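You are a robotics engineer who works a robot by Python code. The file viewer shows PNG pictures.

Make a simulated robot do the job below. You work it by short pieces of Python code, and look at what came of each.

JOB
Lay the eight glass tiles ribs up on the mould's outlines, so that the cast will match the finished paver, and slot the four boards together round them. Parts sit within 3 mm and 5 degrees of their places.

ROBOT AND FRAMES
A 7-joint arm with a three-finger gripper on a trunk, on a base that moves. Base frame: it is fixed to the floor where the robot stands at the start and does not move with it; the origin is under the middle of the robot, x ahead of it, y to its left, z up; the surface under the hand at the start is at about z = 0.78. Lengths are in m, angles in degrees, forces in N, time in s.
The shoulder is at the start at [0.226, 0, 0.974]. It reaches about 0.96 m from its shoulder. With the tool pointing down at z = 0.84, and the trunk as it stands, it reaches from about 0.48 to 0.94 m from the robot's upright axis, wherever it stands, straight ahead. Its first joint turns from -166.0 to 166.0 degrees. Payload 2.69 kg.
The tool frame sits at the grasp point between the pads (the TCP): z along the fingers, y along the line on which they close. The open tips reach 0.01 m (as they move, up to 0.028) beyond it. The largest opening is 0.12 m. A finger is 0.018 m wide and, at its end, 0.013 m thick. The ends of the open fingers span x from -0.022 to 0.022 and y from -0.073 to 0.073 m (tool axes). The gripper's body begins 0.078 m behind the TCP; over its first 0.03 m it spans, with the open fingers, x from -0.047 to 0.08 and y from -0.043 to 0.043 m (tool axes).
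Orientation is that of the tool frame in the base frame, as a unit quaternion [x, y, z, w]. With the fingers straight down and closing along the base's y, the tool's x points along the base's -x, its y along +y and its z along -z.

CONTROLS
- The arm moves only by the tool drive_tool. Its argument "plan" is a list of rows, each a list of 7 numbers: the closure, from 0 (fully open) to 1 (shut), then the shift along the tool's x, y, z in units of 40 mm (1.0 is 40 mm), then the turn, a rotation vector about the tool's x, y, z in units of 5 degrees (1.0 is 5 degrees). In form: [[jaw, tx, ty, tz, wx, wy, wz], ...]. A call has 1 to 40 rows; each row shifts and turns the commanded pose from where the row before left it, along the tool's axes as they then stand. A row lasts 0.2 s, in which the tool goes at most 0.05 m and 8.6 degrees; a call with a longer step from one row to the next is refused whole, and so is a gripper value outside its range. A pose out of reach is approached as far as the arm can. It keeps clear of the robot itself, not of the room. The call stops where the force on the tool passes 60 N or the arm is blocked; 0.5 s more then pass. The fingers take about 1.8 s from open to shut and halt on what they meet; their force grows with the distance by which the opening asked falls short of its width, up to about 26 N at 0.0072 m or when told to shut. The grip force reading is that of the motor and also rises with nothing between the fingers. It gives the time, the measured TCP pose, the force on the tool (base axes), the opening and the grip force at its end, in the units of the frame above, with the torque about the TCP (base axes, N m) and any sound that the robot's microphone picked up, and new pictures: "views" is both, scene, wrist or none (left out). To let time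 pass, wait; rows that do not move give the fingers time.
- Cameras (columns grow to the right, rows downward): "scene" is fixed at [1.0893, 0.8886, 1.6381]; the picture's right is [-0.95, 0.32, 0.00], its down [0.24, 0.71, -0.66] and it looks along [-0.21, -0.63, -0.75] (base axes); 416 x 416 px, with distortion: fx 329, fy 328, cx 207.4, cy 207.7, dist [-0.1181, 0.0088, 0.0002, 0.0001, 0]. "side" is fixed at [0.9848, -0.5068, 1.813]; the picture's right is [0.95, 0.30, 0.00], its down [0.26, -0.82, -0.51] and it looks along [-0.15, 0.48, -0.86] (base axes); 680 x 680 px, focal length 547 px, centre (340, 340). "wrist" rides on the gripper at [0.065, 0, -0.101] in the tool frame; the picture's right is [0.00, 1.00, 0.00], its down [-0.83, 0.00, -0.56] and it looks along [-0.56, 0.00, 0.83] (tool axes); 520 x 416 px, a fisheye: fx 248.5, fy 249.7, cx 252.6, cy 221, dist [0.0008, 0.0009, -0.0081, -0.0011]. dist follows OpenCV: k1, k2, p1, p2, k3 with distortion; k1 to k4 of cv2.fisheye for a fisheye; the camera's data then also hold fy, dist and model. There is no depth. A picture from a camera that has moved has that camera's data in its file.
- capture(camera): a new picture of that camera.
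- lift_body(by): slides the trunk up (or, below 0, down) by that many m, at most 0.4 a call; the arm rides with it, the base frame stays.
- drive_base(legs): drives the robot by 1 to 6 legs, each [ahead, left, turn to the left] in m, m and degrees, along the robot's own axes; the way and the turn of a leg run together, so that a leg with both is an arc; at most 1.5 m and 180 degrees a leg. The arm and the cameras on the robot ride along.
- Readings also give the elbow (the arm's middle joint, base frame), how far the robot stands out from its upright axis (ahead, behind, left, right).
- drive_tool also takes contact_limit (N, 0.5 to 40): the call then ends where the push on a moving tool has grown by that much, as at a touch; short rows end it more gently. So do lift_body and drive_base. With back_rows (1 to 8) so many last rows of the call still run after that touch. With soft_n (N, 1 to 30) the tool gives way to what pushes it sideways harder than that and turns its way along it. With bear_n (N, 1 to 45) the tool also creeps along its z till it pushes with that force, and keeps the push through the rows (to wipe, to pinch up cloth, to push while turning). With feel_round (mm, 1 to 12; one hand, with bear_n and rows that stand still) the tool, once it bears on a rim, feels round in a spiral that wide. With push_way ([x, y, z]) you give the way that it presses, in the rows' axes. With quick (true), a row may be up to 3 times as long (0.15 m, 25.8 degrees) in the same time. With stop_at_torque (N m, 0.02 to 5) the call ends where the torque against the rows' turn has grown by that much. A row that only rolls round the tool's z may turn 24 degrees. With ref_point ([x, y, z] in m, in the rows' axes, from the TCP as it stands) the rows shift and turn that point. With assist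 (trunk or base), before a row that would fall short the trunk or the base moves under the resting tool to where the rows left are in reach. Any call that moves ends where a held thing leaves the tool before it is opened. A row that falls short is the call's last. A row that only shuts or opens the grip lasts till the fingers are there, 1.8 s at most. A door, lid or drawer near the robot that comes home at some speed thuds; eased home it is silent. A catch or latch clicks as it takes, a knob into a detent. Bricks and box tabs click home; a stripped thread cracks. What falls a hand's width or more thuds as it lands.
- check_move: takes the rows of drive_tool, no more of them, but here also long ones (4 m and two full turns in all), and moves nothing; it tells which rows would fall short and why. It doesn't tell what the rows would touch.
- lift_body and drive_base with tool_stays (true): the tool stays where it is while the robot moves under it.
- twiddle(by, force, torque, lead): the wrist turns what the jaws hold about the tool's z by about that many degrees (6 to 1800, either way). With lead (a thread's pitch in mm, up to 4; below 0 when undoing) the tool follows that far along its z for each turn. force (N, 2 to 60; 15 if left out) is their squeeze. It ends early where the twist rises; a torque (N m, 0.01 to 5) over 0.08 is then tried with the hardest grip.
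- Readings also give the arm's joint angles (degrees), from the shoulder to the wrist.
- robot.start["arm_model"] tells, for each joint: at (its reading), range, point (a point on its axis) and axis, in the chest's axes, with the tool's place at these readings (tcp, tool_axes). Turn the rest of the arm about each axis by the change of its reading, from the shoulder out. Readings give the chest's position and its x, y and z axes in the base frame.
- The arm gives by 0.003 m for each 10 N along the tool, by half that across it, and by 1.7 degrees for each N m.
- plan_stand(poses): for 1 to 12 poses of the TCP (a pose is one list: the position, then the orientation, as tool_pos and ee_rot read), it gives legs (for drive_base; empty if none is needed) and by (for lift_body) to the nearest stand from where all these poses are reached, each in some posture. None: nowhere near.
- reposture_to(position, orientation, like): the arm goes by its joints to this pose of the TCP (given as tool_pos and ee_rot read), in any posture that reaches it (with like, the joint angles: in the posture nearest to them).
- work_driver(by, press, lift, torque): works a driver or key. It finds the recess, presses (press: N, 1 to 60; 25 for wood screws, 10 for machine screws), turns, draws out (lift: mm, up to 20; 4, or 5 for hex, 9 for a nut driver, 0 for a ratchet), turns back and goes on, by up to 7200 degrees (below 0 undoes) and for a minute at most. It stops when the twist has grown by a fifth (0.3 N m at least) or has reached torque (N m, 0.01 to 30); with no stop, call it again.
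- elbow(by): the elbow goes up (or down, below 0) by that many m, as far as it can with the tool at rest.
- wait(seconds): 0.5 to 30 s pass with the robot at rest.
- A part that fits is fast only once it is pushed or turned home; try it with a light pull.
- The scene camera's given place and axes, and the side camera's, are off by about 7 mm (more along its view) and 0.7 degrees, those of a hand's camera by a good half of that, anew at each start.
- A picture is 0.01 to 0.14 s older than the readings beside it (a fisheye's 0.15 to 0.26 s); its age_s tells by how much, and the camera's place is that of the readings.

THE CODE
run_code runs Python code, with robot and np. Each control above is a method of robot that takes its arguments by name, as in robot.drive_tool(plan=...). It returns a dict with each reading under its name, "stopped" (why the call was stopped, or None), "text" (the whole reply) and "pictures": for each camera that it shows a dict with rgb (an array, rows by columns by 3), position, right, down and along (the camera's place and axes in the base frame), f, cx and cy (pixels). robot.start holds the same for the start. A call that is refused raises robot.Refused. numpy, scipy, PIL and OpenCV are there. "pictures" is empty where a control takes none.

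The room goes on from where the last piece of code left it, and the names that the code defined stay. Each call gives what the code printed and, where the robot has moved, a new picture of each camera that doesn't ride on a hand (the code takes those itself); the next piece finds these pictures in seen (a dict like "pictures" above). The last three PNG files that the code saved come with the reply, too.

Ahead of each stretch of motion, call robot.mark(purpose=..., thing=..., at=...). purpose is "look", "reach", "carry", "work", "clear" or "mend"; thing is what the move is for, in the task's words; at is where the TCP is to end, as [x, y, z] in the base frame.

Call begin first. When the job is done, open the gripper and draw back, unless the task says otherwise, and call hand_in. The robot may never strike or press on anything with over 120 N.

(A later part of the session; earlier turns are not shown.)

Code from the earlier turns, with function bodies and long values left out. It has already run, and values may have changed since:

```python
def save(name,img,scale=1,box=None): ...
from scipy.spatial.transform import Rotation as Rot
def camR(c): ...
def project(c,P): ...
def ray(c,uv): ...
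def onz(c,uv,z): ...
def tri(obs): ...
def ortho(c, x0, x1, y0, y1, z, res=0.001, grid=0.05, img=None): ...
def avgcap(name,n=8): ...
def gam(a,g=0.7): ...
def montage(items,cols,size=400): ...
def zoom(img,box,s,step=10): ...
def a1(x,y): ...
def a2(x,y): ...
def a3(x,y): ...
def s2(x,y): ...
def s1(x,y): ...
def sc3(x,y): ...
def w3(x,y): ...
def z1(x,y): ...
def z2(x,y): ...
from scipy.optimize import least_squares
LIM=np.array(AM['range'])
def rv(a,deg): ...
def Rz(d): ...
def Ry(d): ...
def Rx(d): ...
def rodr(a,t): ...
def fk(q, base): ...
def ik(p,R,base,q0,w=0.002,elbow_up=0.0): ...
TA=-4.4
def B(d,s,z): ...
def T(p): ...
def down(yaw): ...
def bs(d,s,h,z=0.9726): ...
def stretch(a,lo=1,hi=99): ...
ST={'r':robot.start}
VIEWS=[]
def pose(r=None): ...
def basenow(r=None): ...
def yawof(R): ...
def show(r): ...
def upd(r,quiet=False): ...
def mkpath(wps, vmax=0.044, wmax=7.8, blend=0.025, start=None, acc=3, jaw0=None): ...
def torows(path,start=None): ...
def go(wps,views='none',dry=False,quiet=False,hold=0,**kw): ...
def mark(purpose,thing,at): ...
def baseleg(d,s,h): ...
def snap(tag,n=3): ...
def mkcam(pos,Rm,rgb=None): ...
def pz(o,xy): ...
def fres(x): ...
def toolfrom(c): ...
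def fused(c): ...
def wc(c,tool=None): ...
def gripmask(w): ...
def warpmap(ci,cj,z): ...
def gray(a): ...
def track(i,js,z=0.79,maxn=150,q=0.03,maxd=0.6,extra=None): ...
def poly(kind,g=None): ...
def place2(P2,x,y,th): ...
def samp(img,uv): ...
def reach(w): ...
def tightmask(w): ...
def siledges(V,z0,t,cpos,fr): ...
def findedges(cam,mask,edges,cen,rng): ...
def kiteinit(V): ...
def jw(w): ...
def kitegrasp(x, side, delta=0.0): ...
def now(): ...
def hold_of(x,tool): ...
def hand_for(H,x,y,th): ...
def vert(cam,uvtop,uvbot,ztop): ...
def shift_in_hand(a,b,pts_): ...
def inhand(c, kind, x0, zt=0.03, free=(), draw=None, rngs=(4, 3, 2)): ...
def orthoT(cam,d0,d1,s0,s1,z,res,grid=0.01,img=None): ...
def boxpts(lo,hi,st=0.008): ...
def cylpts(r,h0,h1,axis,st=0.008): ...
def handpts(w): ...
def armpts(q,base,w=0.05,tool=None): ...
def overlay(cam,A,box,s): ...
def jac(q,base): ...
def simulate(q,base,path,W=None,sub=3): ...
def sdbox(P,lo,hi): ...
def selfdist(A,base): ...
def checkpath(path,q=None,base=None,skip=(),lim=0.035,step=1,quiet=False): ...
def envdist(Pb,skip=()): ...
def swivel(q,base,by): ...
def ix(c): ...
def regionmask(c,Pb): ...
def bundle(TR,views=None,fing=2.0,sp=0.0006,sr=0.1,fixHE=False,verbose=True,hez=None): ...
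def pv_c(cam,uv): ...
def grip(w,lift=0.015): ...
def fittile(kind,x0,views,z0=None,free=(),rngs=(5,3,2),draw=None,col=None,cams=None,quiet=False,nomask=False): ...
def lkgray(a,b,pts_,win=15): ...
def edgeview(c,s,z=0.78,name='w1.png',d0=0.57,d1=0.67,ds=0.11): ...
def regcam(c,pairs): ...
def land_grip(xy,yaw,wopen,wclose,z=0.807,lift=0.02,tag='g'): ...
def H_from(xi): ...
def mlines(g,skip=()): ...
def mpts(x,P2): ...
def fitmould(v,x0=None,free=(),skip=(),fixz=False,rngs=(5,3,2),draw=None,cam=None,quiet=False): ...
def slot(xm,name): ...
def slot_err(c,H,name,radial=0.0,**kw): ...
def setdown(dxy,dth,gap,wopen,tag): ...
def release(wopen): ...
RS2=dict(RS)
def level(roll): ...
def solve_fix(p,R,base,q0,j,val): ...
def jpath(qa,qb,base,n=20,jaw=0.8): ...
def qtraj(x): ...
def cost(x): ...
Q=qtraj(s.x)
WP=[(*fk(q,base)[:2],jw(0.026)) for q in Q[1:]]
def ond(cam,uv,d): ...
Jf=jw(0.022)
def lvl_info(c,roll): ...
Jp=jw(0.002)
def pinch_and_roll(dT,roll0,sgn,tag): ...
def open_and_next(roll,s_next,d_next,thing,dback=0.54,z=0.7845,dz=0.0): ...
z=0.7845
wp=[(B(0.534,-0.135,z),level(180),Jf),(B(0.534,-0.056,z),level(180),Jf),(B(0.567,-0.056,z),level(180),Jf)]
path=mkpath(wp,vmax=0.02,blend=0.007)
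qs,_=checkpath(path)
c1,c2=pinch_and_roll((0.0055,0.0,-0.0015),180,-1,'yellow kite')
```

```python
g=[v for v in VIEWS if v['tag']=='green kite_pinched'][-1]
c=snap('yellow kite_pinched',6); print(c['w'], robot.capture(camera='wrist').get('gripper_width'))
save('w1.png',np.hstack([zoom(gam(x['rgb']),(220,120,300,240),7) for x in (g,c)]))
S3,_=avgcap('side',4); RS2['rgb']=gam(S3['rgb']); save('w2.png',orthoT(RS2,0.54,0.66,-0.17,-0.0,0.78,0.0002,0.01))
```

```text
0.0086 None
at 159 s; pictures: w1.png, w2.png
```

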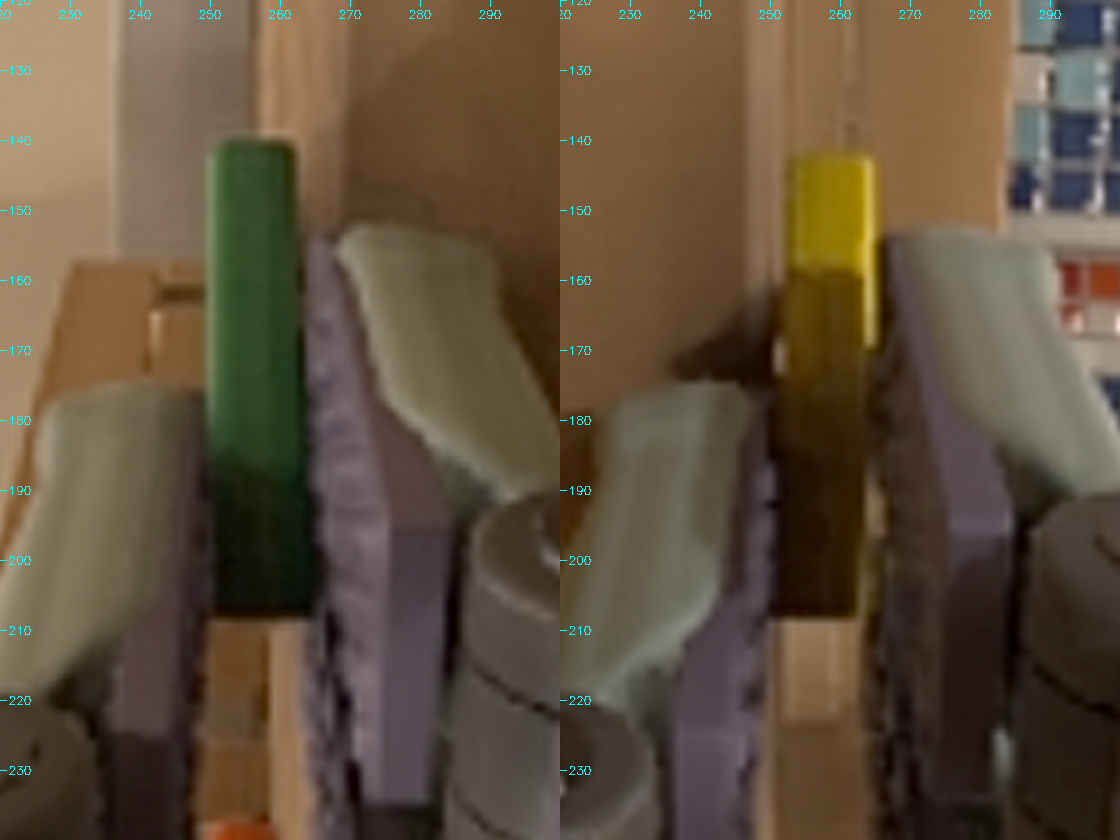

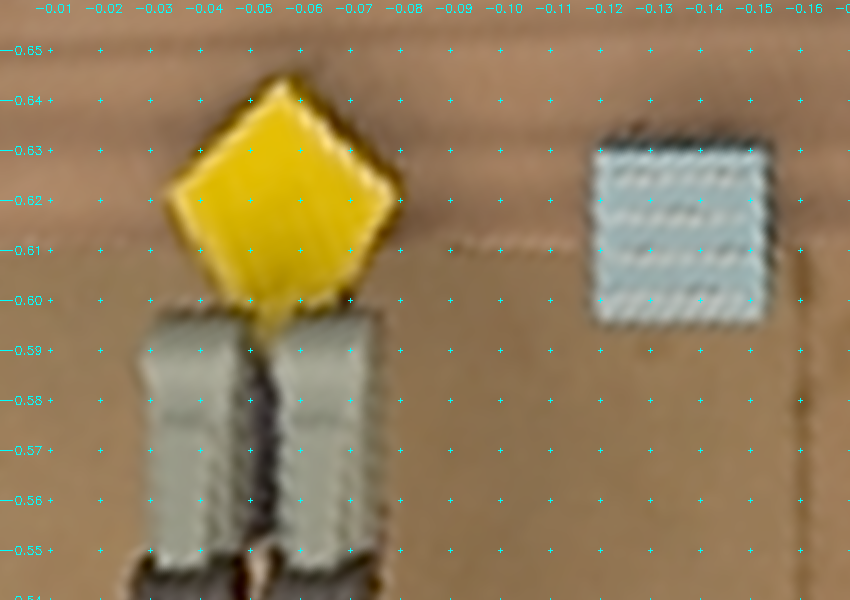

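```python
up=level(180).T@np.array([0,0,1.])/0.04; sgn=-1
rows=[[Jp,*(up*d),0,0,0] for d in (0.003,0.008,0.012,0.009,0.003)]+[[Jp,0,0,0,0,0,sgn*a/5] for a in (6,13,19,21,21,21,21,20,19,13,6)]
rows+=[[Jp,*(up*d),0,0,0] for d in (0.004,0.009,0.009,0.005,0.002)]+[[Jp,0,0,0,0,0,0]]*2
mark('work','turn the yellow kite tile over',B(0.572,-0.055,0.79))
r=upd(robot.drive_tool(plan=[[float(x) for x in row] for row in rows]))
c2=snap('yellow kite_rolled'); lvl_info(c2,0)
save('w1.png',zoom(gam(c2['rgb']),(200,80,340,300),5))
S3,_=avgcap('side',2); RS2['rgb']=gam(S3['rgb']); save('w2.png',orthoT(RS2,0.54,0.66,-0.17,-0.0,0.78,0.0002,0.01))
```

```text
t=164.0 stop: None | p [ 0.5653 -0.0984  0.789 ] T [ 0.5712 -0.0547  0.789 ] yaw 85.6 zax [ 0.997 -0.076 -0.004] | F [-0.3, -0.1, -1.0] w 0.0082 gf 25.9 | q [-19.5, 4.1, 11.4, 110.5, -20.6, -26.0, -72.0] elbT [-0.002 -0.108  0.673] chz 1.0312
   >> mean force: [0.18, -0.07, 0.32]
   >> joints allow a turn about the tool's z of: [250.0, -100.0]
T [ 0.5719 -0.0546  0.7897] rot err [0.07 0.22 0.04] w 0.0082
at 164 s; pictures: scene, side, w1.png, w2.png
```

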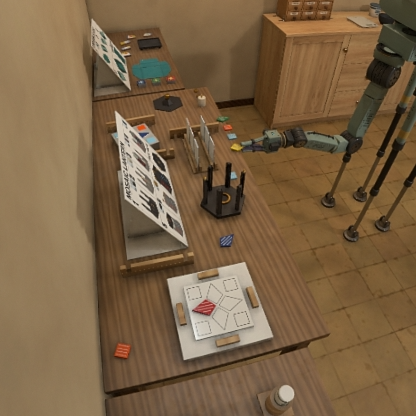

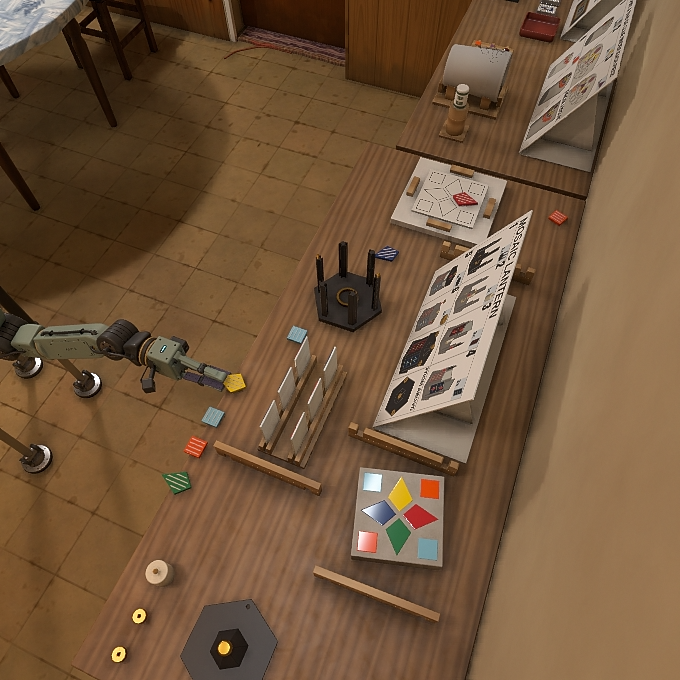

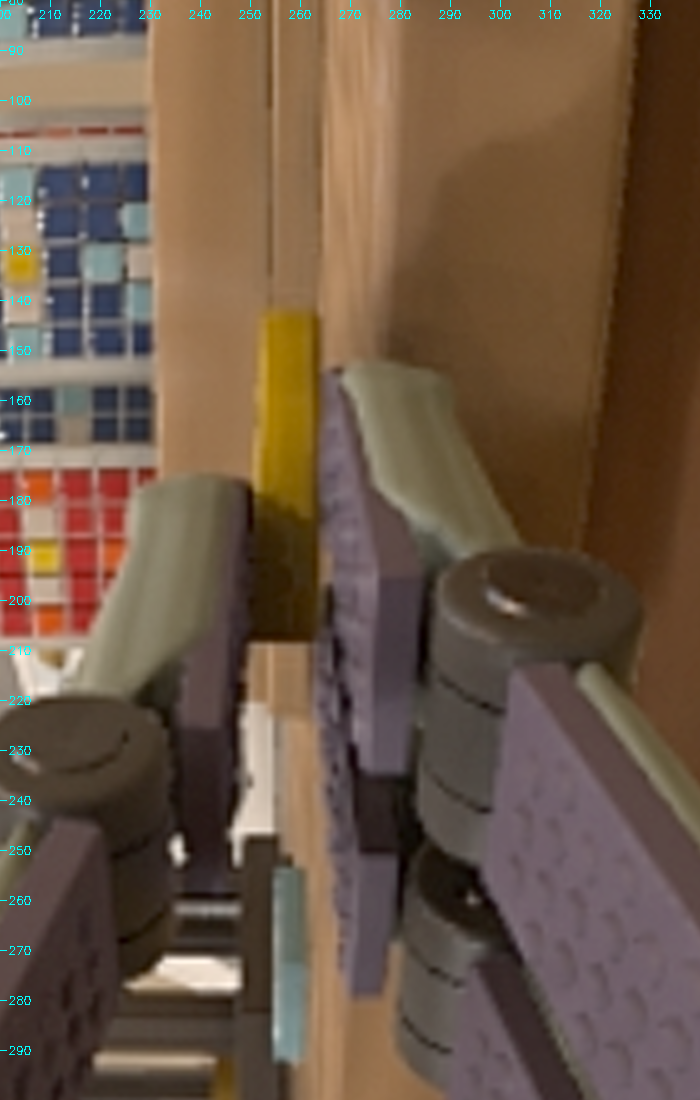

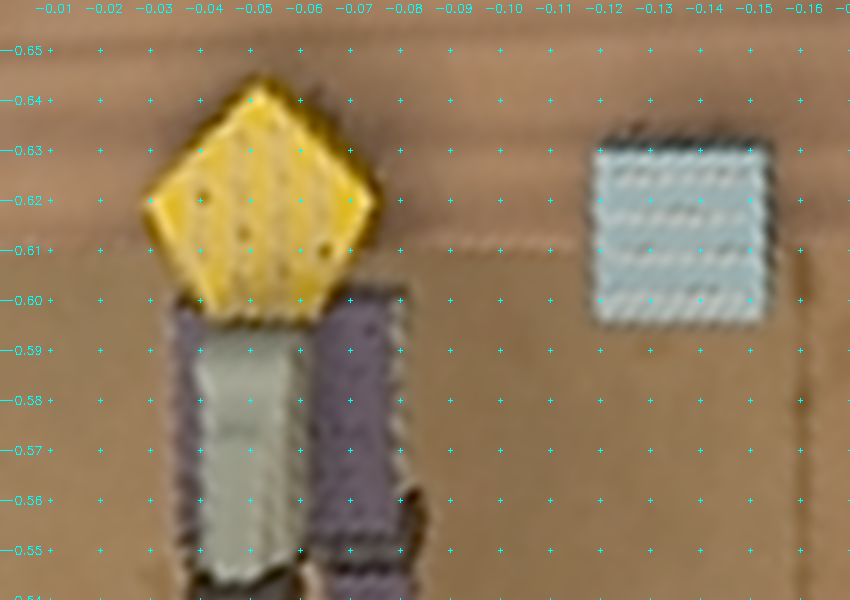

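```python
mark('carry','yellow kite tile',B(0.5735,-0.0546,0.7845))
p,R=now()
r=go([(B(0.5735,-0.0546,0.787),level(0),Jp),(B(0.5738,-0.0546,0.7845),level(0),Jp)],start=(p,R),vmax=0.003,acc=1,blend=0,hold=2)
c=snap('yel_flipped_set'); lvl_info(c,0)
save('w1.png',zoom(gam(c['rgb']),(200,80,340,300),5))
print(WP); print(np.round(Q,0))
```

```text
t=164.9 stop: None | p [ 0.5674 -0.0987  0.7858] T [ 0.5733 -0.0549  0.7858] yaw 85.8 zax [ 0.997 -0.074  0.006] | F [0.0, 0.3, 1.0] w 0.0082 gf 26.5 | q [-19.6, 4.0, 11.5, 109.5, -21.8, -24.4, -70.9] elbT [-0.002 -0.105  0.675] chz 1.0312
   >> mean force: [-0.13, 0.41, 0.27]
   >> joints allow a turn about the tool's z of: [250.0, -100.0]
   err mm [-0.5 -0.2  1.3] deg [-0.13 -0.34  0.16]
T [ 0.5742 -0.0539  0.7858] rot err [-0.09 -0.35  0.09] w 0.0082
[(array([-0.1338, -0.586 ,  0.9107]), array([[ 0.686 , -0.7089, -0.1642],
       [-0.7149, -0.6986,  0.0291],
       [-0.1353,  0.0974, -0.986 ]]), 0.7833333333333333), (array([-0.1007, -0.5794,  0.9171]), array([[ 0.7002, -0.634 , -0.3283],
       [-0.6671, -0.7448,  0.0156],
       [-0.2544,  0.2081, -0.9445]]), 0.7833333333333333), (array([-0.0666, -0.5727,  0.9277]), array([[ 0.6982, -0.5283, -0.4831],
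       [-0.6175, -0.7858, -0.0331],
       [-0.3621,  0.3215, -0.8749]]), 0.7833333333333333), (array([-0.0309, -0.5655,  0.9404]), array([[ 0.6797, -0.3917, -0.6201],
       [-0.57  , -0.8142, -0.1105],
       [-0.4616,  0.4286, -0.7767]]), 0.7833333333333333), (array([ 0.0065, -0.5575,  0.9535]), array([[ 0.6428, -0.2271, -0.7316],
       [-0.5285, -0.8228, -0.2089],
       [-0.5545,  0.5209, -0.649 ]]), 0.7833333333333333), (array([ 0.045 , -0.5481,  0.9656]), array([[ 0.5855, -0.0408, -0.8097],
       [-0.4982, -0.806 , -0.3196],
       [-0.6396,  0.5904, -0.4923]]), 0.7833333333333333), (array([ 0.0838, -0.5373,  0.9759]), array([[ 0.5076,  0.158 , -0.847 ],
       [-0.4843, -0.7607, -0.4321],
       [-0.7126,  0.6295, -0.3097]]), 0.7833333333333333), (array([ 0.122 , -0.525 ,  0.9841]), array([[ 0.4128,  0.3576, -0.8377],
       [-0.4909, -0.6874, -0.5353],
       [-0.7672,  0.6322, -0.1082]]), 0.7833333333333333), (array([ 0.159 , -0.5116,  0.9905]), array([[ 0.3083,  0.5452, -0.7795],
       [-0.5188, -0.5905, -0.6182],
       [-0.7973,  0.595 ,  0.1008]]), 0.7833333333333333), (array([ 0.1946, -0.4972,  0.9958]), array([[ 0.2037,  0.709 , -0.6751],
       [-0.5651, -0.4779, -0.6725],
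       [-0.7995,  0.5185,  0.3033]]), 0.7833333333333333), (array([ 0.229 , -0.4816,  1.0007]), array([[ 0.1081,  0.8397, -0.5322],
       [-0.6237, -0.3596, -0.694 ],
       [-0.7742,  0.4069,  0.4849]]), 0.7833333333333333), (array([ 0.2627, -0.4644,  1.0055]), array([[ 0.0279,  0.9317, -0.3622],
       [-0.6874, -0.2452, -0.6836],
       [-0.7257,  0.2681,  0.6336]]), 0.7833333333333333), (array([ 0.2962, -0.4448,  1.0101]), array([[-0.0338,  0.9834, -0.1782],
       [-0.7498, -0.1428, -0.6461],
       [-0.6608,  0.1117,  0.7422]]), 0.7833333333333333), (array([ 0.3294, -0.4221,  1.0139]), array([[-0.0774,  0.997 ,  0.0081],
       [-0.806 , -0.0578, -0.589 ],
       [-0.5868, -0.0521,  0.8081]]), 0.7833333333333333), (array([ 0.362 , -0.3962,  1.0156]), array([[-0.1053,  0.9767,  0.187 ],
       [-0.8536,  0.0077, -0.5209],
       [-0.5102, -0.2144,  0.8329]]), 0.7833333333333333), (array([ 0.3935, -0.3671,  1.014 ]), array([[-0.1208,  0.9281,  0.3522],
       [-0.8917,  0.0545, -0.4493],
       [-0.4362, -0.3683,  0.8211]]), 0.7833333333333333), (array([ 0.4231, -0.3356,  1.0076]), array([[-0.127 ,  0.8565,  0.5003],
       [-0.9212,  0.0852, -0.3797],
       [-0.3679, -0.5091,  0.7782]]), 0.7833333333333333), (array([ 0.4506, -0.3023,  0.9954]), array([[-0.1269,  0.7662,  0.6299],
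       [-0.9433,  0.1032, -0.3155],
       [-0.3068, -0.6342,  0.7097]]), 0.7833333333333333), (array([ 0.4753, -0.2678,  0.9764]), array([[-0.1223,  0.6604,  0.7409],
       [-0.9598,  0.1113, -0.2577],
       [-0.2526, -0.7426,  0.6202]]), 0.7833333333333333), (array([ 0.4967, -0.2324,  0.95  ]), array([[-0.115 ,  0.5415,  0.8328],
       [-0.9723,  0.1104, -0.206 ],
       [-0.2035, -0.8334,  0.5138]]), 0.7833333333333333), (array([ 0.514 , -0.1966,  0.9163]), array([[-0.1059,  0.4119,  0.9051],
       [-0.9819,  0.1001, -0.1605],
       [-0.1567, -0.9057,  0.3938]]), 0.7833333333333333), (array([ 0.5259, -0.1612,  0.8762]), array([[-0.096 ,  0.275 ,  0.9566],
       [-0.9894,  0.0789, -0.122 ],
       [-0.1091, -0.9582,  0.2646]]), 0.7833333333333333), (array([ 0.5313, -0.1271,  0.8316]), array([[-0.086 ,  0.1358,  0.987 ],
       [-0.9946,  0.0455, -0.0929],
       [-0.0575, -0.9897,  0.1311]]), 0.7833333333333333), (array([ 0.5292, -0.0959,  0.785 ]), array([[-0.0767,  0.    ,  0.9971],
       [-0.9971,  0.    , -0.0767],
       [ 0.    , -1.    ,  0.    ]]), 0.7833333333333333)]
[[  45.  105.   85.  103.   74.   91. -103.]
 [  36.  101.   81.  106.   71.   88. -101.]
 [  27.   96.   78.  108.   68.   86.  -98.]
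 [  18.   90.   75.  109.   65.   83.  -95.]
 [  10.   85.   72.  110.   61.   81.  -93.]
 [   3.   78.   70.  110.   58.   79.  -90.]
 [  -4.   72.   68.  110.   54.   76.  -88.]
 [ -10.   65.   67.  109.   50.   74.  -86.]
 [ -15.   57.   66.  108.   46.   72.  -84.]
 [ -20.   50.   66.  107.   42.   69.  -82.]
 [ -24.   43.   66.  106.   37.   66.  -81.]
 [ -28.   36.   66.  106.   33.   62.  -79.]
 [ -31.   30.   66.  106.   28.   57.  -78.]
 [ -34.   25.   66.  107.   23.   52.  -77.]
 [ -36.   20.   66.  109.   18.   45.  -76.]
 [ -38.   16.   65.  111.   14.   38.  -75.]
 [ -40.   12.   64.  113.    9.   31.  -75.]
 [ -42.   10.   62.  115.    4.   23.  -74.]
 [ -43.    7.   60.  117.   -0.   15.  -73.]
 [ -45.    5.   57.  118.   -5.    7.  -72.]
 [ -46.    4.   54.  119.   -9.   -0.  -71.]
 [ -47.    2.   51.  119.  -13.   -7.  -69.]
 [ -48.    0.   48.  119.  -18.  -14.  -68.]
 [ -50.   -1.   44.  118.  -22.  -21.  -66.]
 [ -51.   -3.   40.  116.  -26.  -27.  -64.]]
at 165 s; pictures: scene, side, w1.png
```

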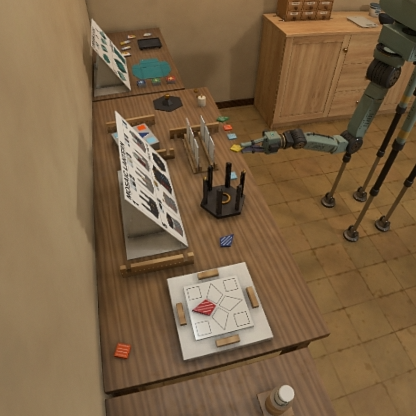

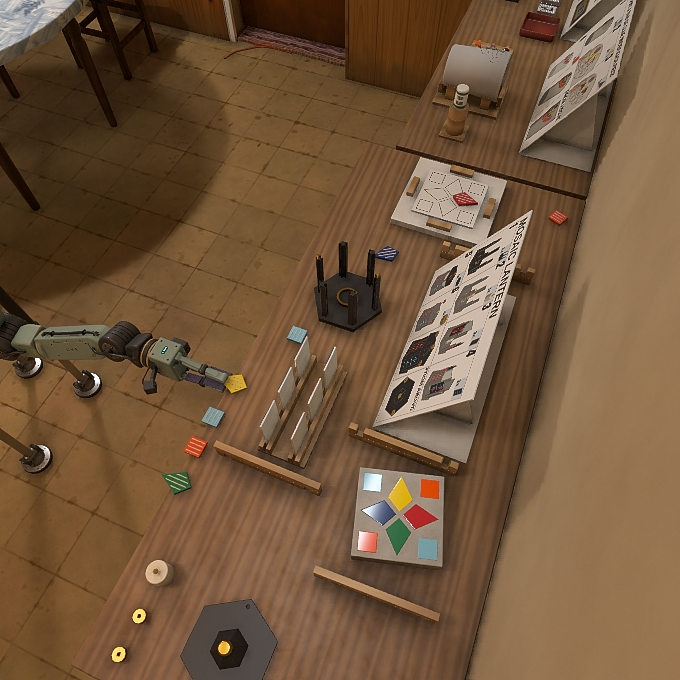

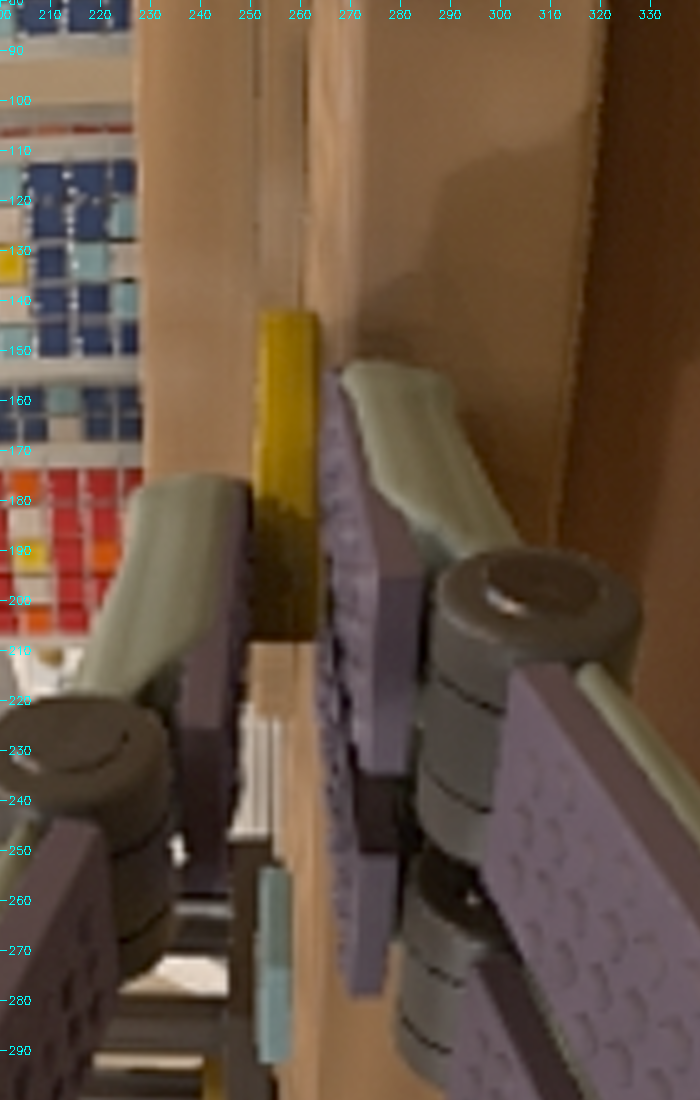

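```python
print(robot.start['joint angles'], LIM.T, basenow())
E=bs(0.20,0.25,0,basenow()[3])
def ik2(d,s,z,yawT,base,q0=[45,105,85,103,-106,-91,-60],j2=105):
    q,c=solve_fix(B(d,s,z),down(yawT+TA),base,q0,1,j2); q=(q+180)%360-180
    A=armpts(q,base,0.05); cl={}
    for part,P in A.items():
        if part=='fing': continue
        for k,v in envdist(P).items():
            if v<0.05: cl[part+'-'+k]=round(float(v)*1000)
    print((d,s,z,yawT),q.round(0),'c %.3f'%c,'elb',T(fk(q,base)[2][3]).round(2),'self %.3f'%selfdist(A,base),cl); return q
for zc in (basenow()[3],0.9726):
  E=bs(0.20,0.25,0,zc); print(zc)
  for a in [(0.615,-0.277,0.808,28.5),(0.615,-0.053,0.808,28.5),(0.615,-0.053,0.808,151.5),(0.888,0.635,0.834,-61.5),(0.888,0.57,0.834,-118.5),(0.888,0.57,0.834,118.5),(0.855,0.604,0.834,28.5),(0.796,0.39,0.808,52.5),(0.692,0.10,0.808,0),(0.692,0.10,0.808,90),(0.94,0.656,0.834,0),(0.94,0.55,0.834,0)]:
    ik2(*a,E)
```

```text
[-14.1, 113.8, 60.2, 94.1, 61.3, 115.2, 87.0] [[-164.  -66. -147.    2. -164. -115. -172.]
 [ 164.  124.  147.  147.  164.  115.  172.]] (-0.2932, -0.1006, -3.7, 1.0312)
1.0312
(0.615, -0.277, 0.808, 28.5) [  27.  105.  104.   90. -105.  -77. -142.] c 0.000 elb [0.72 0.06 1.12] self 0.220 {}
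(0.615, -0.053, 0.808, 28.5) [  -8.  105.   95.  132.  -98.  -77. -151.] c 0.000 elb [0.78 0.26 1.12] self 0.228 {}
(0.615, -0.053, 0.808, 151.5) [ -8. 105.  95. 132. -98. -77.  86.] c 0.000 elb [0.78 0.26 1.12] self 0.234 {'body-panes': 29}
(0.888, 0.635, 0.834, -61.5) [-14. 105.  69. -56. -65. -82. 127.] c 0.000 elb [0.77 0.3  1.14] self 0.226 {}
(0.888, 0.57, 0.834, -118.5) [  -3.  105.   74.  -67.  -70.  -82. -176.] c 0.000 elb [0.77 0.23 1.13] self 0.229 {}
(0.888, 0.57, 0.834, 118.5) [ -3. 105.  74. -67. -70. -82. -53.] c 0.000 elb [0.77 0.23 1.13] self 0.229 {}
(0.855, 0.604, 0.834, 28.5) [ -7. 105.  74. -68. -70. -82.  43.] c 0.000 elb [0.77 0.26 1.13] self 0.229 {}
(0.796, 0.39, 0.808, 52.5) [  29.  105.   80. -102.  -77.  -77.   18.] c 0.000 elb [0.71 0.05 1.13] self 0.208 {'body-lantern': 19}
(0.692, 0.1, 0.808, 0) [-41. 105.  93. 141. -97. -77. -99.] c 0.000 elb [0.71 0.45 1.12] self 0.213 {'body-lantern': 2, 'body-panes': 11}
(0.692, 0.1, 0.808, 90) [-41. 105.  93. 141. -97. -77. 171.] c 0.000 elb [0.71 0.45 1.12] self 0.213 {'body-lantern': -2, 'body-panes': 13}
(0.94, 0.656, 0.834, 0) [-23. 105.  54. -39. -53. -81.  54.] c 0.000 elb [0.75 0.36 1.14] self 0.216 {}
(0.94, 0.55, 0.834, 0) [ -3. 105.  70. -58. -66. -82.  57.] c 0.000 elb [0.77 0.24 1.14] self 0.228 {}
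0.9726
(0.615, -0.277, 0.808, 28.5) [  26.  105.   95.   89. -105.  -85. -142.] c 0.000 elb [0.72 0.07 1.06] self 0.218 {}
(0.615, -0.053, 0.808, 28.5) [  -9.  105.   84.  131. -105.  -84. -150.] c 0.000 elb [0.77 0.27 1.07] self 0.208 {}
(0.615, -0.053, 0.808, 151.5) [  -9.  105.   84.  131. -105.  -84.   87.] c 0.000 elb [0.77 0.27 1.07] self 0.208 {'body-panes': 29}
(0.888, 0.635, 0.834, -61.5) [-13. 105.  81. -54. -72. -91. 127.] c 0.000 elb [0.77 0.29 1.07] self 0.230 {}
(0.888, 0.57, 0.834, -118.5) [  -2.  105.   85.  -65.  -74.  -92. -175.] c 0.000 elb [0.77 0.23 1.07] self 0.233 {}
(0.888, 0.57, 0.834, 118.5) [ -2. 105.  85. -65. -74. -92. -52.] c 0.000 elb [0.77 0.23 1.07] self 0.233 {}
(0.855, 0.604, 0.834, 28.5) [ -6. 105.  85. -66. -74. -92.  43.] c 0.000 elb [0.77 0.25 1.07] self 0.233 {}
(0.796, 0.39, 0.808, 52.5) [  31.  105.   91. -101.  -75.  -88.   18.] c 0.000 elb [0.71 0.04 1.07] self 0.207 {'body-lantern': 19}
(0.692, 0.1, 0.808, 0) [ -43.  105.   81.  140. -106.  -84.  -97.] c 0.000 elb [0.7  0.46 1.07] self 0.203 {'body-lantern': 2, 'body-panes': 11}
(0.692, 0.1, 0.808, 90) [ -43.  105.   81.  140. -106.  -84.  173.] c 0.000 elb [0.7  0.46 1.07] self 0.203 {'body-lantern': -2, 'body-panes': 13}
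(0.94, 0.656, 0.834, 0) [-21. 105.  71. -36. -66. -91.  55.] c 0.000 elb [0.76 0.34 1.08] self 0.223 {}
(0.94, 0.55, 0.834, 0) [ -2. 105.  81. -56. -73. -91.  57.] c 0.000 elb [0.77 0.23 1.07] self 0.231 {}
at 165 s; pictures: none, as the robot has not moved
```

```python
def ikb(p,R,base,q0,j2=105):
    lo=LIM[:,0].copy(); hi=LIM[:,1].copy(); lo[6]=-400; hi[6]=400
    def f(q):
        pp,RR,_,_=fk(q,base); return np.r_[(pp-p)*100,Rot.from_matrix(RR@R.T).as_rotvec()*30,(q[1]-j2)*0.03]
    s=least_squares(f,np.clip(np.array(q0,float),lo+1,hi-1),bounds=(lo,hi)); q=s.x; q[6]=(q[6]+180)%360-180; return q,s.cost
def ik2(d,s,z,yawT,base,br=-1,j2=105,R=None,w=0.05,quiet=False):
    best=None; R=down(yawT+TA) if R is None else R
    for j1 in (0,-50,-90,40):
        for j7 in (-90,90):
            q,c=ikb(B(d,s,z),R,base,[j1,105,85,100,-106 if br<0 else 74,91*br,j7],j2)
            if best is None or c<best[1]-1e-6: best=(q,c)
            if c<1e-4: break
        if best[1]<1e-4: break
    q,c=best
    A=armpts(q,base,w); cl={}
    for part,P in A.items():
        if part=='fing': continue
        for k,v in envdist(P).items():
            if v<0.05: cl[part+'-'+k]=round(float(v)*1000)
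    if not quiet: print((d,s,z,yawT),q.round(0),'c %.3f'%c,'elb',T(fk(q,base)[2][3]).round(2),'self %.3f'%selfdist(A,base),cl)
    return q
for zc in (basenow()[3],0.9726):
  E=bs(0.20,0.25,0,zc); print(zc)
  for a in [(0.615,-0.277,0.808,28.5),(0.615,-0.053,0.808,28.5),(0.615,-0.053,0.808,151.5),(0.888,0.635,0.834,-61.5),(0.888,0.57,0.834,-118.5),(0.888,0.57,0.834,118.5),(0.855,0.604,0.834,28.5),(0.796,0.39,0.808,52.5),(0.692,0.10,0.808,0),(0.692,0.10,0.808,90),(0.692,0.10,0.808,-90),(0.692,0.10,0.808,180),(0.94,0.656,0.834,0),(0.94,0.55,0.834,0)]:
    ik2(*a,E)
```

```text
1.0312
(0.615, -0.277, 0.808, 28.5) [  27.  105.  104.   90. -105.  -77. -142.] c 0.000 elb [0.72 0.06 1.12] self 0.220 {}
(0.615, -0.053, 0.808, 28.5) [  -8.  105.   95.  132.  -98.  -77. -151.] c 0.000 elb [0.78 0.26 1.12] self 0.228 {}
(0.615, -0.053, 0.808, 151.5) [ -8. 105.  95. 132. -98. -77.  86.] c 0.000 elb [0.78 0.26 1.12] self 0.234 {'body-panes': 29}
(0.888, 0.635, 0.834, -61.5) [ -78.  105.  103.   78. -108.  -81.   64.] c 0.000 elb [0.53 0.58 1.12] self 0.151 {}
(0.888, 0.57, 0.834, -118.5) [ -78.  105.  100.   89. -105.  -81.  111.] c 0.000 elb [0.53 0.59 1.12] self 0.148 {}
(0.888, 0.57, 0.834, 118.5) [ -78.  105.  100.   89. -105.  -81. -126.] c 0.000 elb [0.53 0.59 1.12] self 0.148 {}
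(0.855, 0.604, 0.834, 28.5) [ -84.  105.  100.   90. -105.  -81.  -32.] c 0.000 elb [0.5  0.59 1.12] self 0.135 {}
(0.796, 0.39, 0.808, 52.5) [-83. 105.  96. 125. -99. -77. -93.] c 0.000 elb [0.51 0.59 1.12] self 0.137 {'body-lantern': 19}
(0.692, 0.1, 0.808, 0) [-41. 105.  93. 141. -97. -77. -99.] c 0.000 elb [0.71 0.45 1.12] self 0.213 {'body-lantern': 2, 'body-panes': 11}
(0.692, 0.1, 0.808, 90) [-41. 105.  93. 141. -97. -77. 171.] c 0.000 elb [0.71 0.45 1.12] self 0.213 {'body-lantern': -2, 'body-panes': 13}
(0.692, 0.1, 0.808, -90) [-41. 105.  93. 141. -97. -77.  -9.] c 0.000 elb [0.71 0.45 1.12] self 0.213 {'body-lantern': -18, 'body-panes': 11}
(0.692, 0.1, 0.808, 180) [-41. 105.  93. 141. -97. -77.  81.] c 0.000 elb [0.71 0.45 1.12] self 0.213 {'body-lantern': 2, 'body-panes': 11}
(0.94, 0.656, 0.834, 0) [ -67.  105.  110.   61. -113.  -81.   10.] c 0.000 elb [0.59 0.56 1.11] self 0.178 {}
(0.94, 0.55, 0.834, 0) [ -69.  105.  102.   80. -107.  -81.   -8.] c 0.000 elb [0.58 0.57 1.12] self 0.169 {}
0.9726
(0.615, -0.277, 0.808, 28.5) [  26.  105.   95.   89. -105.  -85. -142.] c 0.000 elb [0.72 0.07 1.06] self 0.218 {}
(0.615, -0.053, 0.808, 28.5) [  -9.  105.   84.  131. -105.  -84. -150.] c 0.000 elb [0.77 0.27 1.07] self 0.208 {}
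(0.615, -0.053, 0.808, 151.5) [  -9.  105.   84.  131. -105.  -84.   87.] c 0.000 elb [0.77 0.27 1.07] self 0.208 {'body-panes': 29}
(0.888, 0.635, 0.834, -61.5) [ -79.  105.   94.   76. -106.  -89.   64.] c 0.000 elb [0.53 0.58 1.06] self 0.145 {}
(0.888, 0.57, 0.834, -118.5) [ -79.  105.   92.   87. -105.  -89.  111.] c 0.000 elb [0.53 0.58 1.06] self 0.142 {}
(0.888, 0.57, 0.834, 118.5) [ -79.  105.   92.   87. -105.  -89. -126.] c 0.000 elb [0.53 0.58 1.06] self 0.142 {}
(0.855, 0.604, 0.834, 28.5) [ -85.  105.   91.   89. -105.  -89.  -32.] c 0.000 elb [0.49 0.59 1.07] self 0.130 {}
(0.796, 0.39, 0.808, 52.5) [ -84.  105.   86.  124. -104.  -85.  -92.] c 0.000 elb [0.5  0.59 1.07] self 0.129 {'body-lantern': 19}
(0.692, 0.1, 0.808, 0) [ -43.  105.   81.  140. -106.  -84.  -97.] c 0.000 elb [0.7  0.46 1.07] self 0.203 {'body-lantern': 2, 'body-panes': 11}
(0.692, 0.1, 0.808, 90) [ -43.  105.   81.  140. -106.  -84.  173.] c 0.000 elb [0.7  0.46 1.07] self 0.203 {'body-lantern': -2, 'body-panes': 13}
(0.692, 0.1, 0.808, -90) [ -43.  105.   81.  140. -106.  -84.   -7.] c 0.000 elb [0.7  0.46 1.07] self 0.203 {'body-lantern': -18, 'body-panes': 11}
(0.692, 0.1, 0.808, 180) [ -43.  105.   81.  140. -106.  -84.   83.] c 0.000 elb [0.7  0.46 1.07] self 0.203 {'body-lantern': 2, 'body-panes': 11}
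(0.94, 0.656, 0.834, 0) [ -68.  105.  100.   59. -108.  -90.   10.] c 0.000 elb [0.59 0.56 1.06] self 0.171 {}
(0.94, 0.55, 0.834, 0) [ -70.  105.   94.   78. -105.  -89.   -8.] c 0.000 elb [0.58 0.57 1.06] self 0.163 {}
at 165 s; pictures: none, as the robot has not moved
```

```python
b0=basenow(); qn=np.array(ST['r']['joint angles'])
def dev(qa,qb,base):
    P=np.array([fk(np.array(qa)*(1-t)+np.array(qb)*t,base)[0] for t in np.linspace(0,1,41)]); a,b=P[0],P[-1]; e=(b-a)/np.linalg.norm(b-a)
    u=np.clip((P-a)@e,0,np.linalg.norm(b-a)); return np.linalg.norm(P-a-u[:,None]*e,axis=1).max(), min(a[2],b[2])-P[:,2].min(), np.linalg.norm(np.diff(P,axis=0),axis=1).sum()
path=mkpath([(B(0.53,-0.055,0.7845),level(0),Jf),(B(0.50,-0.07,0.85),level(0),Jf)],vmax=0.03); qa=simulate(qn,b0,path)[-1]; print(qa.round(0))
for tg in [(0.55,-0.25,0.92),(0.5,-0.25,0.92),(0.45,-0.3,0.92),(0.35,-0.45,0.92),(0.131,-0.65,0.92)]:
  for j2 in (105,80):
    qb=ik2(*tg,28.5,b0,j2=j2); print('    dev,sink,len',np.round(dev(qa,qb,b0),3), 'clear',min(x[2] for x in jpath(qa,qb,b0)),'self',min(x[3] for x in jpath(qa,qb,b0)))
```

```text
[-20.  -4.  12. 129. -16. -37. -77.]
(0.55, -0.25, 0.92, 28.5) [ -22.  105.   92.   69. -105.  -94.  -74.] c 0.000 elb [ 0.28 -0.02  1.12] self 0.231 {}
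    dev,sink,len [0.195 0.    0.634] clear 0.064 self 0.073
(0.55, -0.25, 0.92, 28.5) [ -17.   84.   60.   69.  -72. -115.  -74.] c 0.008 elb [ 0.29 -0.04  1.01] self 0.305 {}
    dev,sink,len [0.121 0.007 0.418] clear 0.024 self 0.073
(0.5, -0.25, 0.92, 28.5) [ -29.  105.   88.   83. -105.  -93.  -82.] c 0.000 elb [0.26 0.02 1.13] self 0.224 {}
    dev,sink,len [0.173 0.    0.605] clear 0.081 self 0.073
(0.5, -0.25, 0.92, 28.5) [ -24.   84.   64.   83.  -80. -115.  -83.] c 0.007 elb [ 0.28 -0.    1.01] self 0.304 {}
    dev,sink,len [0.113 0.    0.424] clear 0.063 self 0.073
(0.45, -0.3, 0.92, 28.5) [ -27.  105.   86.   91. -105.  -93.  -93.] c 0.000 elb [0.27 0.01 1.13] self 0.225 {}
    dev,sink,len [0.152 0.    0.623] clear 0.086 self 0.073
(0.45, -0.3, 0.92, 28.5) [ -22.   84.   65.   91.  -84. -115.  -95.] c 0.006 elb [ 0.29 -0.01  1.01] self 0.306 {}
    dev,sink,len [0.103 0.    0.465] clear 0.073 self 0.073
(0.35, -0.45, 0.92, 28.5) [  -9.  105.   86.   95. -105.  -93. -114.] c 0.000 elb [ 0.29 -0.09  1.13] self 0.233 {}
    dev,sink,len [0.156 0.    0.711] clear 0.087 self 0.073
(0.35, -0.45, 0.92, 28.5) [  -4.   84.   65.   95.  -85. -115. -116.] c 0.006 elb [ 0.3  -0.12  1.01] self 0.312 {}
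    dev,sink,len [0.134 0.    0.589] clear 0.076 self 0.073
(0.131, -0.65, 0.92, 28.5) [  27.  105.   88.   86. -105.  -93. -141.] c 0.000 elb [ 0.24 -0.31  1.13] self 0.214 {}
    dev,sink,len [0.213 0.    0.916] clear 0.082 self 0.073
(0.131, -0.65, 0.92, 28.5) [  32.   84.   64.   86.  -81. -115. -142.] c 0.007 elb [ 0.23 -0.33  1.01] self 0.290 {}
    dev,sink,len [0.203 0.    0.863] clear 0.068 self 0.073
at 165 s; pictures: none, as the robot has not moved
```

```python
v=pose()[1].T@np.array([0,0,-0.0013])/0.04
r=upd(robot.drive_tool(plan=[[Jp,*map(float,v),0,0,0],[Jp,0,0,0,0,0,0]]))
mark('clear','yellow kite tile',B(0.50,-0.07,0.85))
r=upd(robot.drive_tool(plan=[[Jf,0,0,0,0,0,0]]*2),True); ST['jaw']=Jf
s0=T(pose()[0])[1]
r=go([(B(0.528,s0,0.7845),level(0),Jf),(B(0.50,-0.07,0.85),level(0),jw(0.054))],vmax=0.028,blend=0.008)
S3,_=avgcap('side',6); RS2['rgb']=gam(S3['rgb']); save('w2.png',orthoT(RS2,0.54,0.66,-0.32,-0.01,0.78,0.00025,0.01))
qa=np.array(r['joint angles']); b0=basenow()
for tg,j2 in [((0.53,-0.27,0.93),103),((0.53,-0.27,0.93),98)]:
    qb=ik2(*tg,28.5,b0,j2=j2); print('    dev,sink,len',np.round(dev(qa,qb,b0),3)); 
for x in jpath(qa,qb,b0,12): print(x)
```

```text
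t=165.6 stop: None | p [ 0.5668 -0.099   0.7835] T [ 0.5727 -0.0552  0.7835] yaw 85.7 zax [ 0.997 -0.075  0.009] | F [-0.3, 0.3, 1.9] w 0.0082 gf 26.0 | q [-19.7, 3.9, 11.5, 109.3, -22.3, -23.9, -70.3] elbT [-0.002 -0.105  0.675] chz 1.0313
   >> joints allow a turn about the tool's z of: [250.0, -100.0]
t=168.5 stop: None | p [ 0.4944 -0.1085  0.8516] T [ 0.5013 -0.0703  0.8516] yaw 85.8 zax [ 0.997 -0.073  0.005] | F [0.0, -0.3, 0.3] w 0.0539 gf 0.1 | q [-20.0, -2.8, 11.7, 128.8, -14.9, -36.8, -77.1] elbT [-0.043 -0.125  0.668] chz 1.0312
   >> joints allow a turn about the tool's z of: [250.0, -90.0]
   err mm [ 1.2 -0.3  1.6] deg [ 0.28 -0.3   0.22]
(0.53, -0.27, 0.93, 28.5) [ -22.  103.   87.   73. -101.  -97.  -79.] c 0.000 elb [ 0.28 -0.02  1.11] self 0.237 {}
    dev,sink,len [0.165 0.    0.589]
(0.53, -0.27, 0.93, 28.5) [ -22.   98.   80.   73.  -95. -102.  -80.] c 0.000 elb [ 0.28 -0.02  1.09] self 0.255 {}
    dev,sink,len [0.146 0.    0.535]
([0.5, -0.07, 0.85], [-0.04, -0.12, 0.67], 0.088, 0.077)
([0.54, -0.14, 0.88], [0.01, -0.1, 0.68], 0.073, 0.106)
([0.57, -0.22, 0.89], [0.07, -0.09, 0.69], 0.071, 0.147)
([0.58, -0.29, 0.91], [0.11, -0.07, 0.72], 0.094, 0.193)
([0.57, -0.34, 0.91], [0.16, -0.06, 0.75], 0.094, 0.237)
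([0.56, -0.38, 0.9], [0.2, -0.05, 0.79], 0.078, 0.272)
([0.55, -0.41, 0.89], [0.23, -0.03, 0.83], 0.081, 0.302)
([0.54, -0.41, 0.88], [0.25, -0.03, 0.88], 0.076, 0.325)
([0.54, -0.39, 0.87], [0.27, -0.02, 0.93], 0.077, 0.344)
([0.53, -0.36, 0.88], [0.28, -0.02, 0.98], 0.086, 0.323)
([0.53, -0.32, 0.9], [0.29, -0.02, 1.03], 0.104, 0.289)
([0.53, -0.27, 0.93], [0.28, -0.02, 1.09], 0.134, 0.255)
at 168 s; pictures: scene, side, w2.png
```

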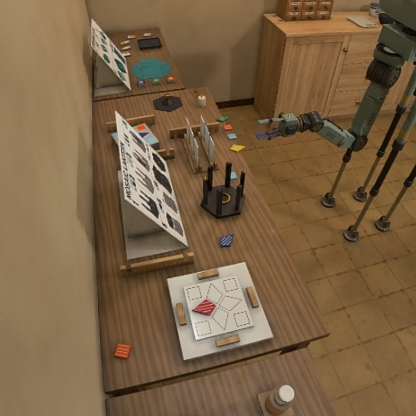

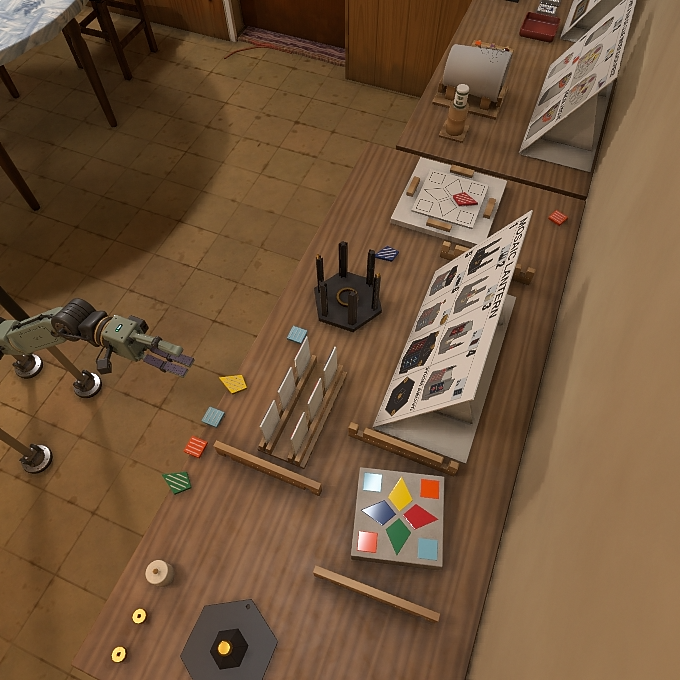

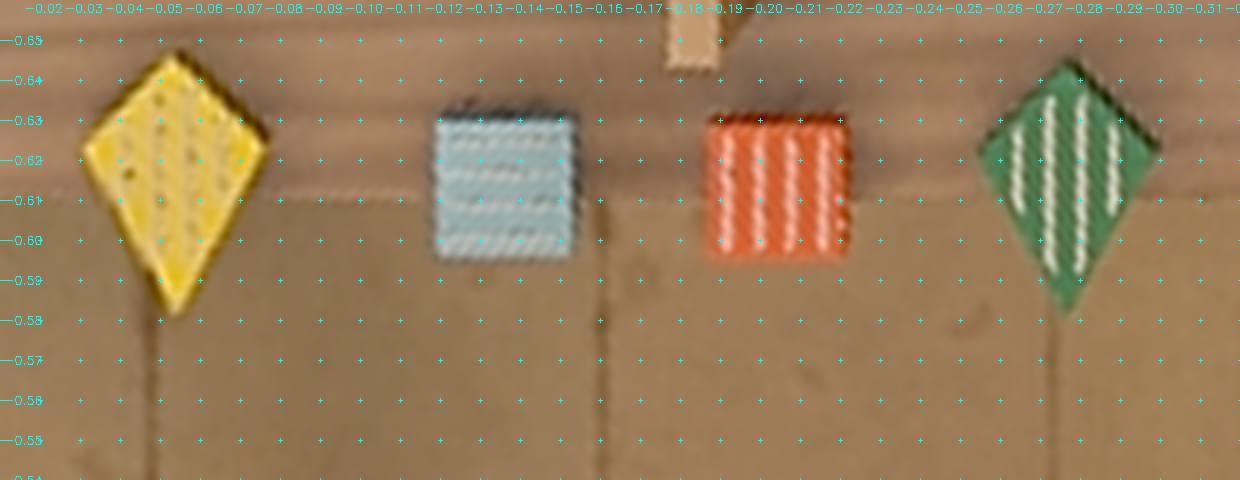

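```python
tg=(0.53,-0.30,0.93); qb=ik2(*tg,28.5,b0,j2=102); print(np.round(dev(qa,qb,b0),3),min(x[2] for x in jpath(qa,qb,b0)))
mark('reach','green kite tile',B(0.617,-0.277,0.808))
try:
    r=upd(robot.reposture_to(position=[float(x) for x in B(*tg)],orientation=[float(x) for x in Rot.from_matrix(down(28.5+TA)).as_quat()],like=[float(x) for x in qb]))
except robot.Refused as e: print('refused',e)
```

```text
(0.53, -0.3, 0.93, 28.5) [ -18.  102.   86.   70. -100.  -98.  -81.] c 0.000 elb [ 0.29 -0.04  1.11] self 0.242 {}
[0.154 0.    0.589] 0.074
t=173.3 stop: None | p [ 0.5041 -0.3398  0.9303] T [ 0.5287 -0.3001  0.9303] yaw 23.9 zax [-0.005 -0.003 -1.   ] | F [-0.5, -0.1, 0.8] w 0.0539 gf 0.2 | q [-18.0, 105.2, 89.8, 69.3, -104.4, -95.6, -79.4] elbT [ 0.278 -0.043  1.12 ] chz 1.0292
at 173 s; pictures: scene, side
```

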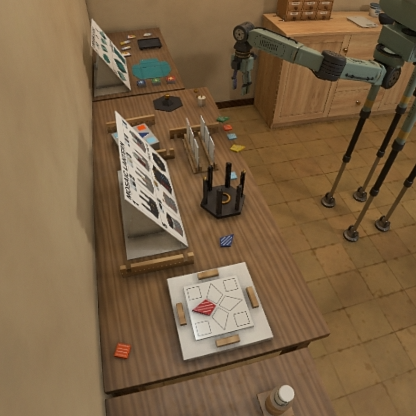

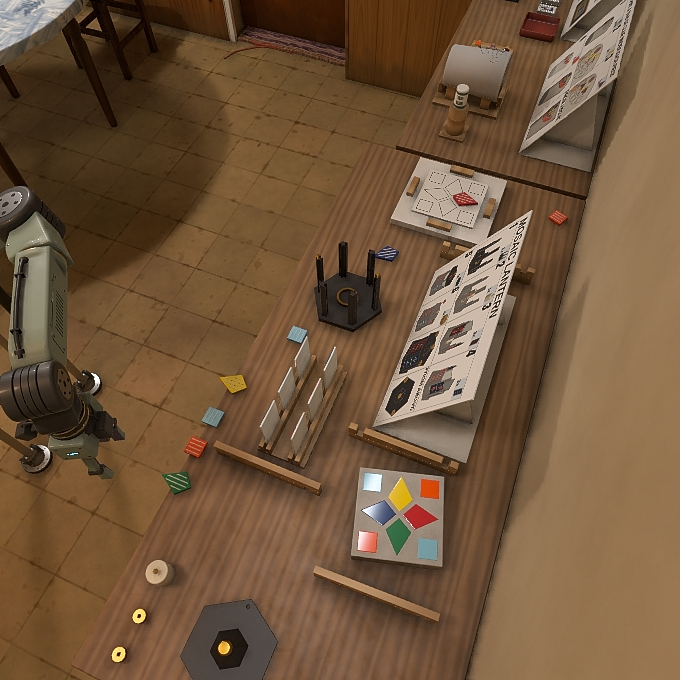

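```python
b0=basenow(); E=bs(0.17,0.27,0,b0[3]); p,R=pose(); q=np.array(ST['r']['joint angles'])
ok=True
for t in np.linspace(0,1,21)[1:]:
    b=tuple(np.array(b0)*(1-t)+np.array(E)*t); q=simulate(q,b,[(p,R,0.5)])[-1]; A=armpts(q,b,0.054)
    cl=min(min(envdist(X).values()) for X in A.values()); sd=selfdist(A,b)
    if int(t*20)%4==0: print(q.round(0),T(fk(q,b)[2][3]).round(2),round(cl,3),round(sd,3))
    ok&=cl>0.05
leg=baseleg(0.17,0.27,0); print(leg,ok)
if ok: r=upd(robot.drive_base(legs=[leg],tool_stays=True)); print(basenow(),T([*basenow()[:2],0]))
```

```text
[ -16.  107.   88.   86. -107.  -93.  -98.] [0.37 0.02 1.14] 0.132 0.224
[  -9.  109.   87.   94. -109.  -91. -113.] [0.47 0.06 1.15] 0.132 0.219
[   3.  110.   88.   95. -110.  -90. -127.] [0.55 0.06 1.15] 0.132 0.212
[  18.  111.   90.   90. -111.  -89. -137.] [0.61 0.05 1.16] 0.132 0.2
[  36.  110.   94.   79. -111.  -90. -143.] [0.65 0.04 1.15] 0.132 0.181
[0.45928302057312165, 0.3872076904134532, -0.7000000000000002] True
t=185.7 stop: None | p [ 0.5041 -0.3403  0.9305] T [ 0.5287 -0.3006  0.9305] yaw 24.5 zax [-0.002  0.002 -1.   ] | F [-0.1, -0.4, -0.7] w 0.0539 gf 0.0 | q [35.7, 109.4, 92.8, 79.7, -109.7, -90.8, -143.4] elbT [0.649 0.039 1.147] chz 1.0297
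(0.1861, 0.2508, -4.1, 1.0297) [0.1663 0.2643 0.    ]
at 186 s; pictures: scene, side
```

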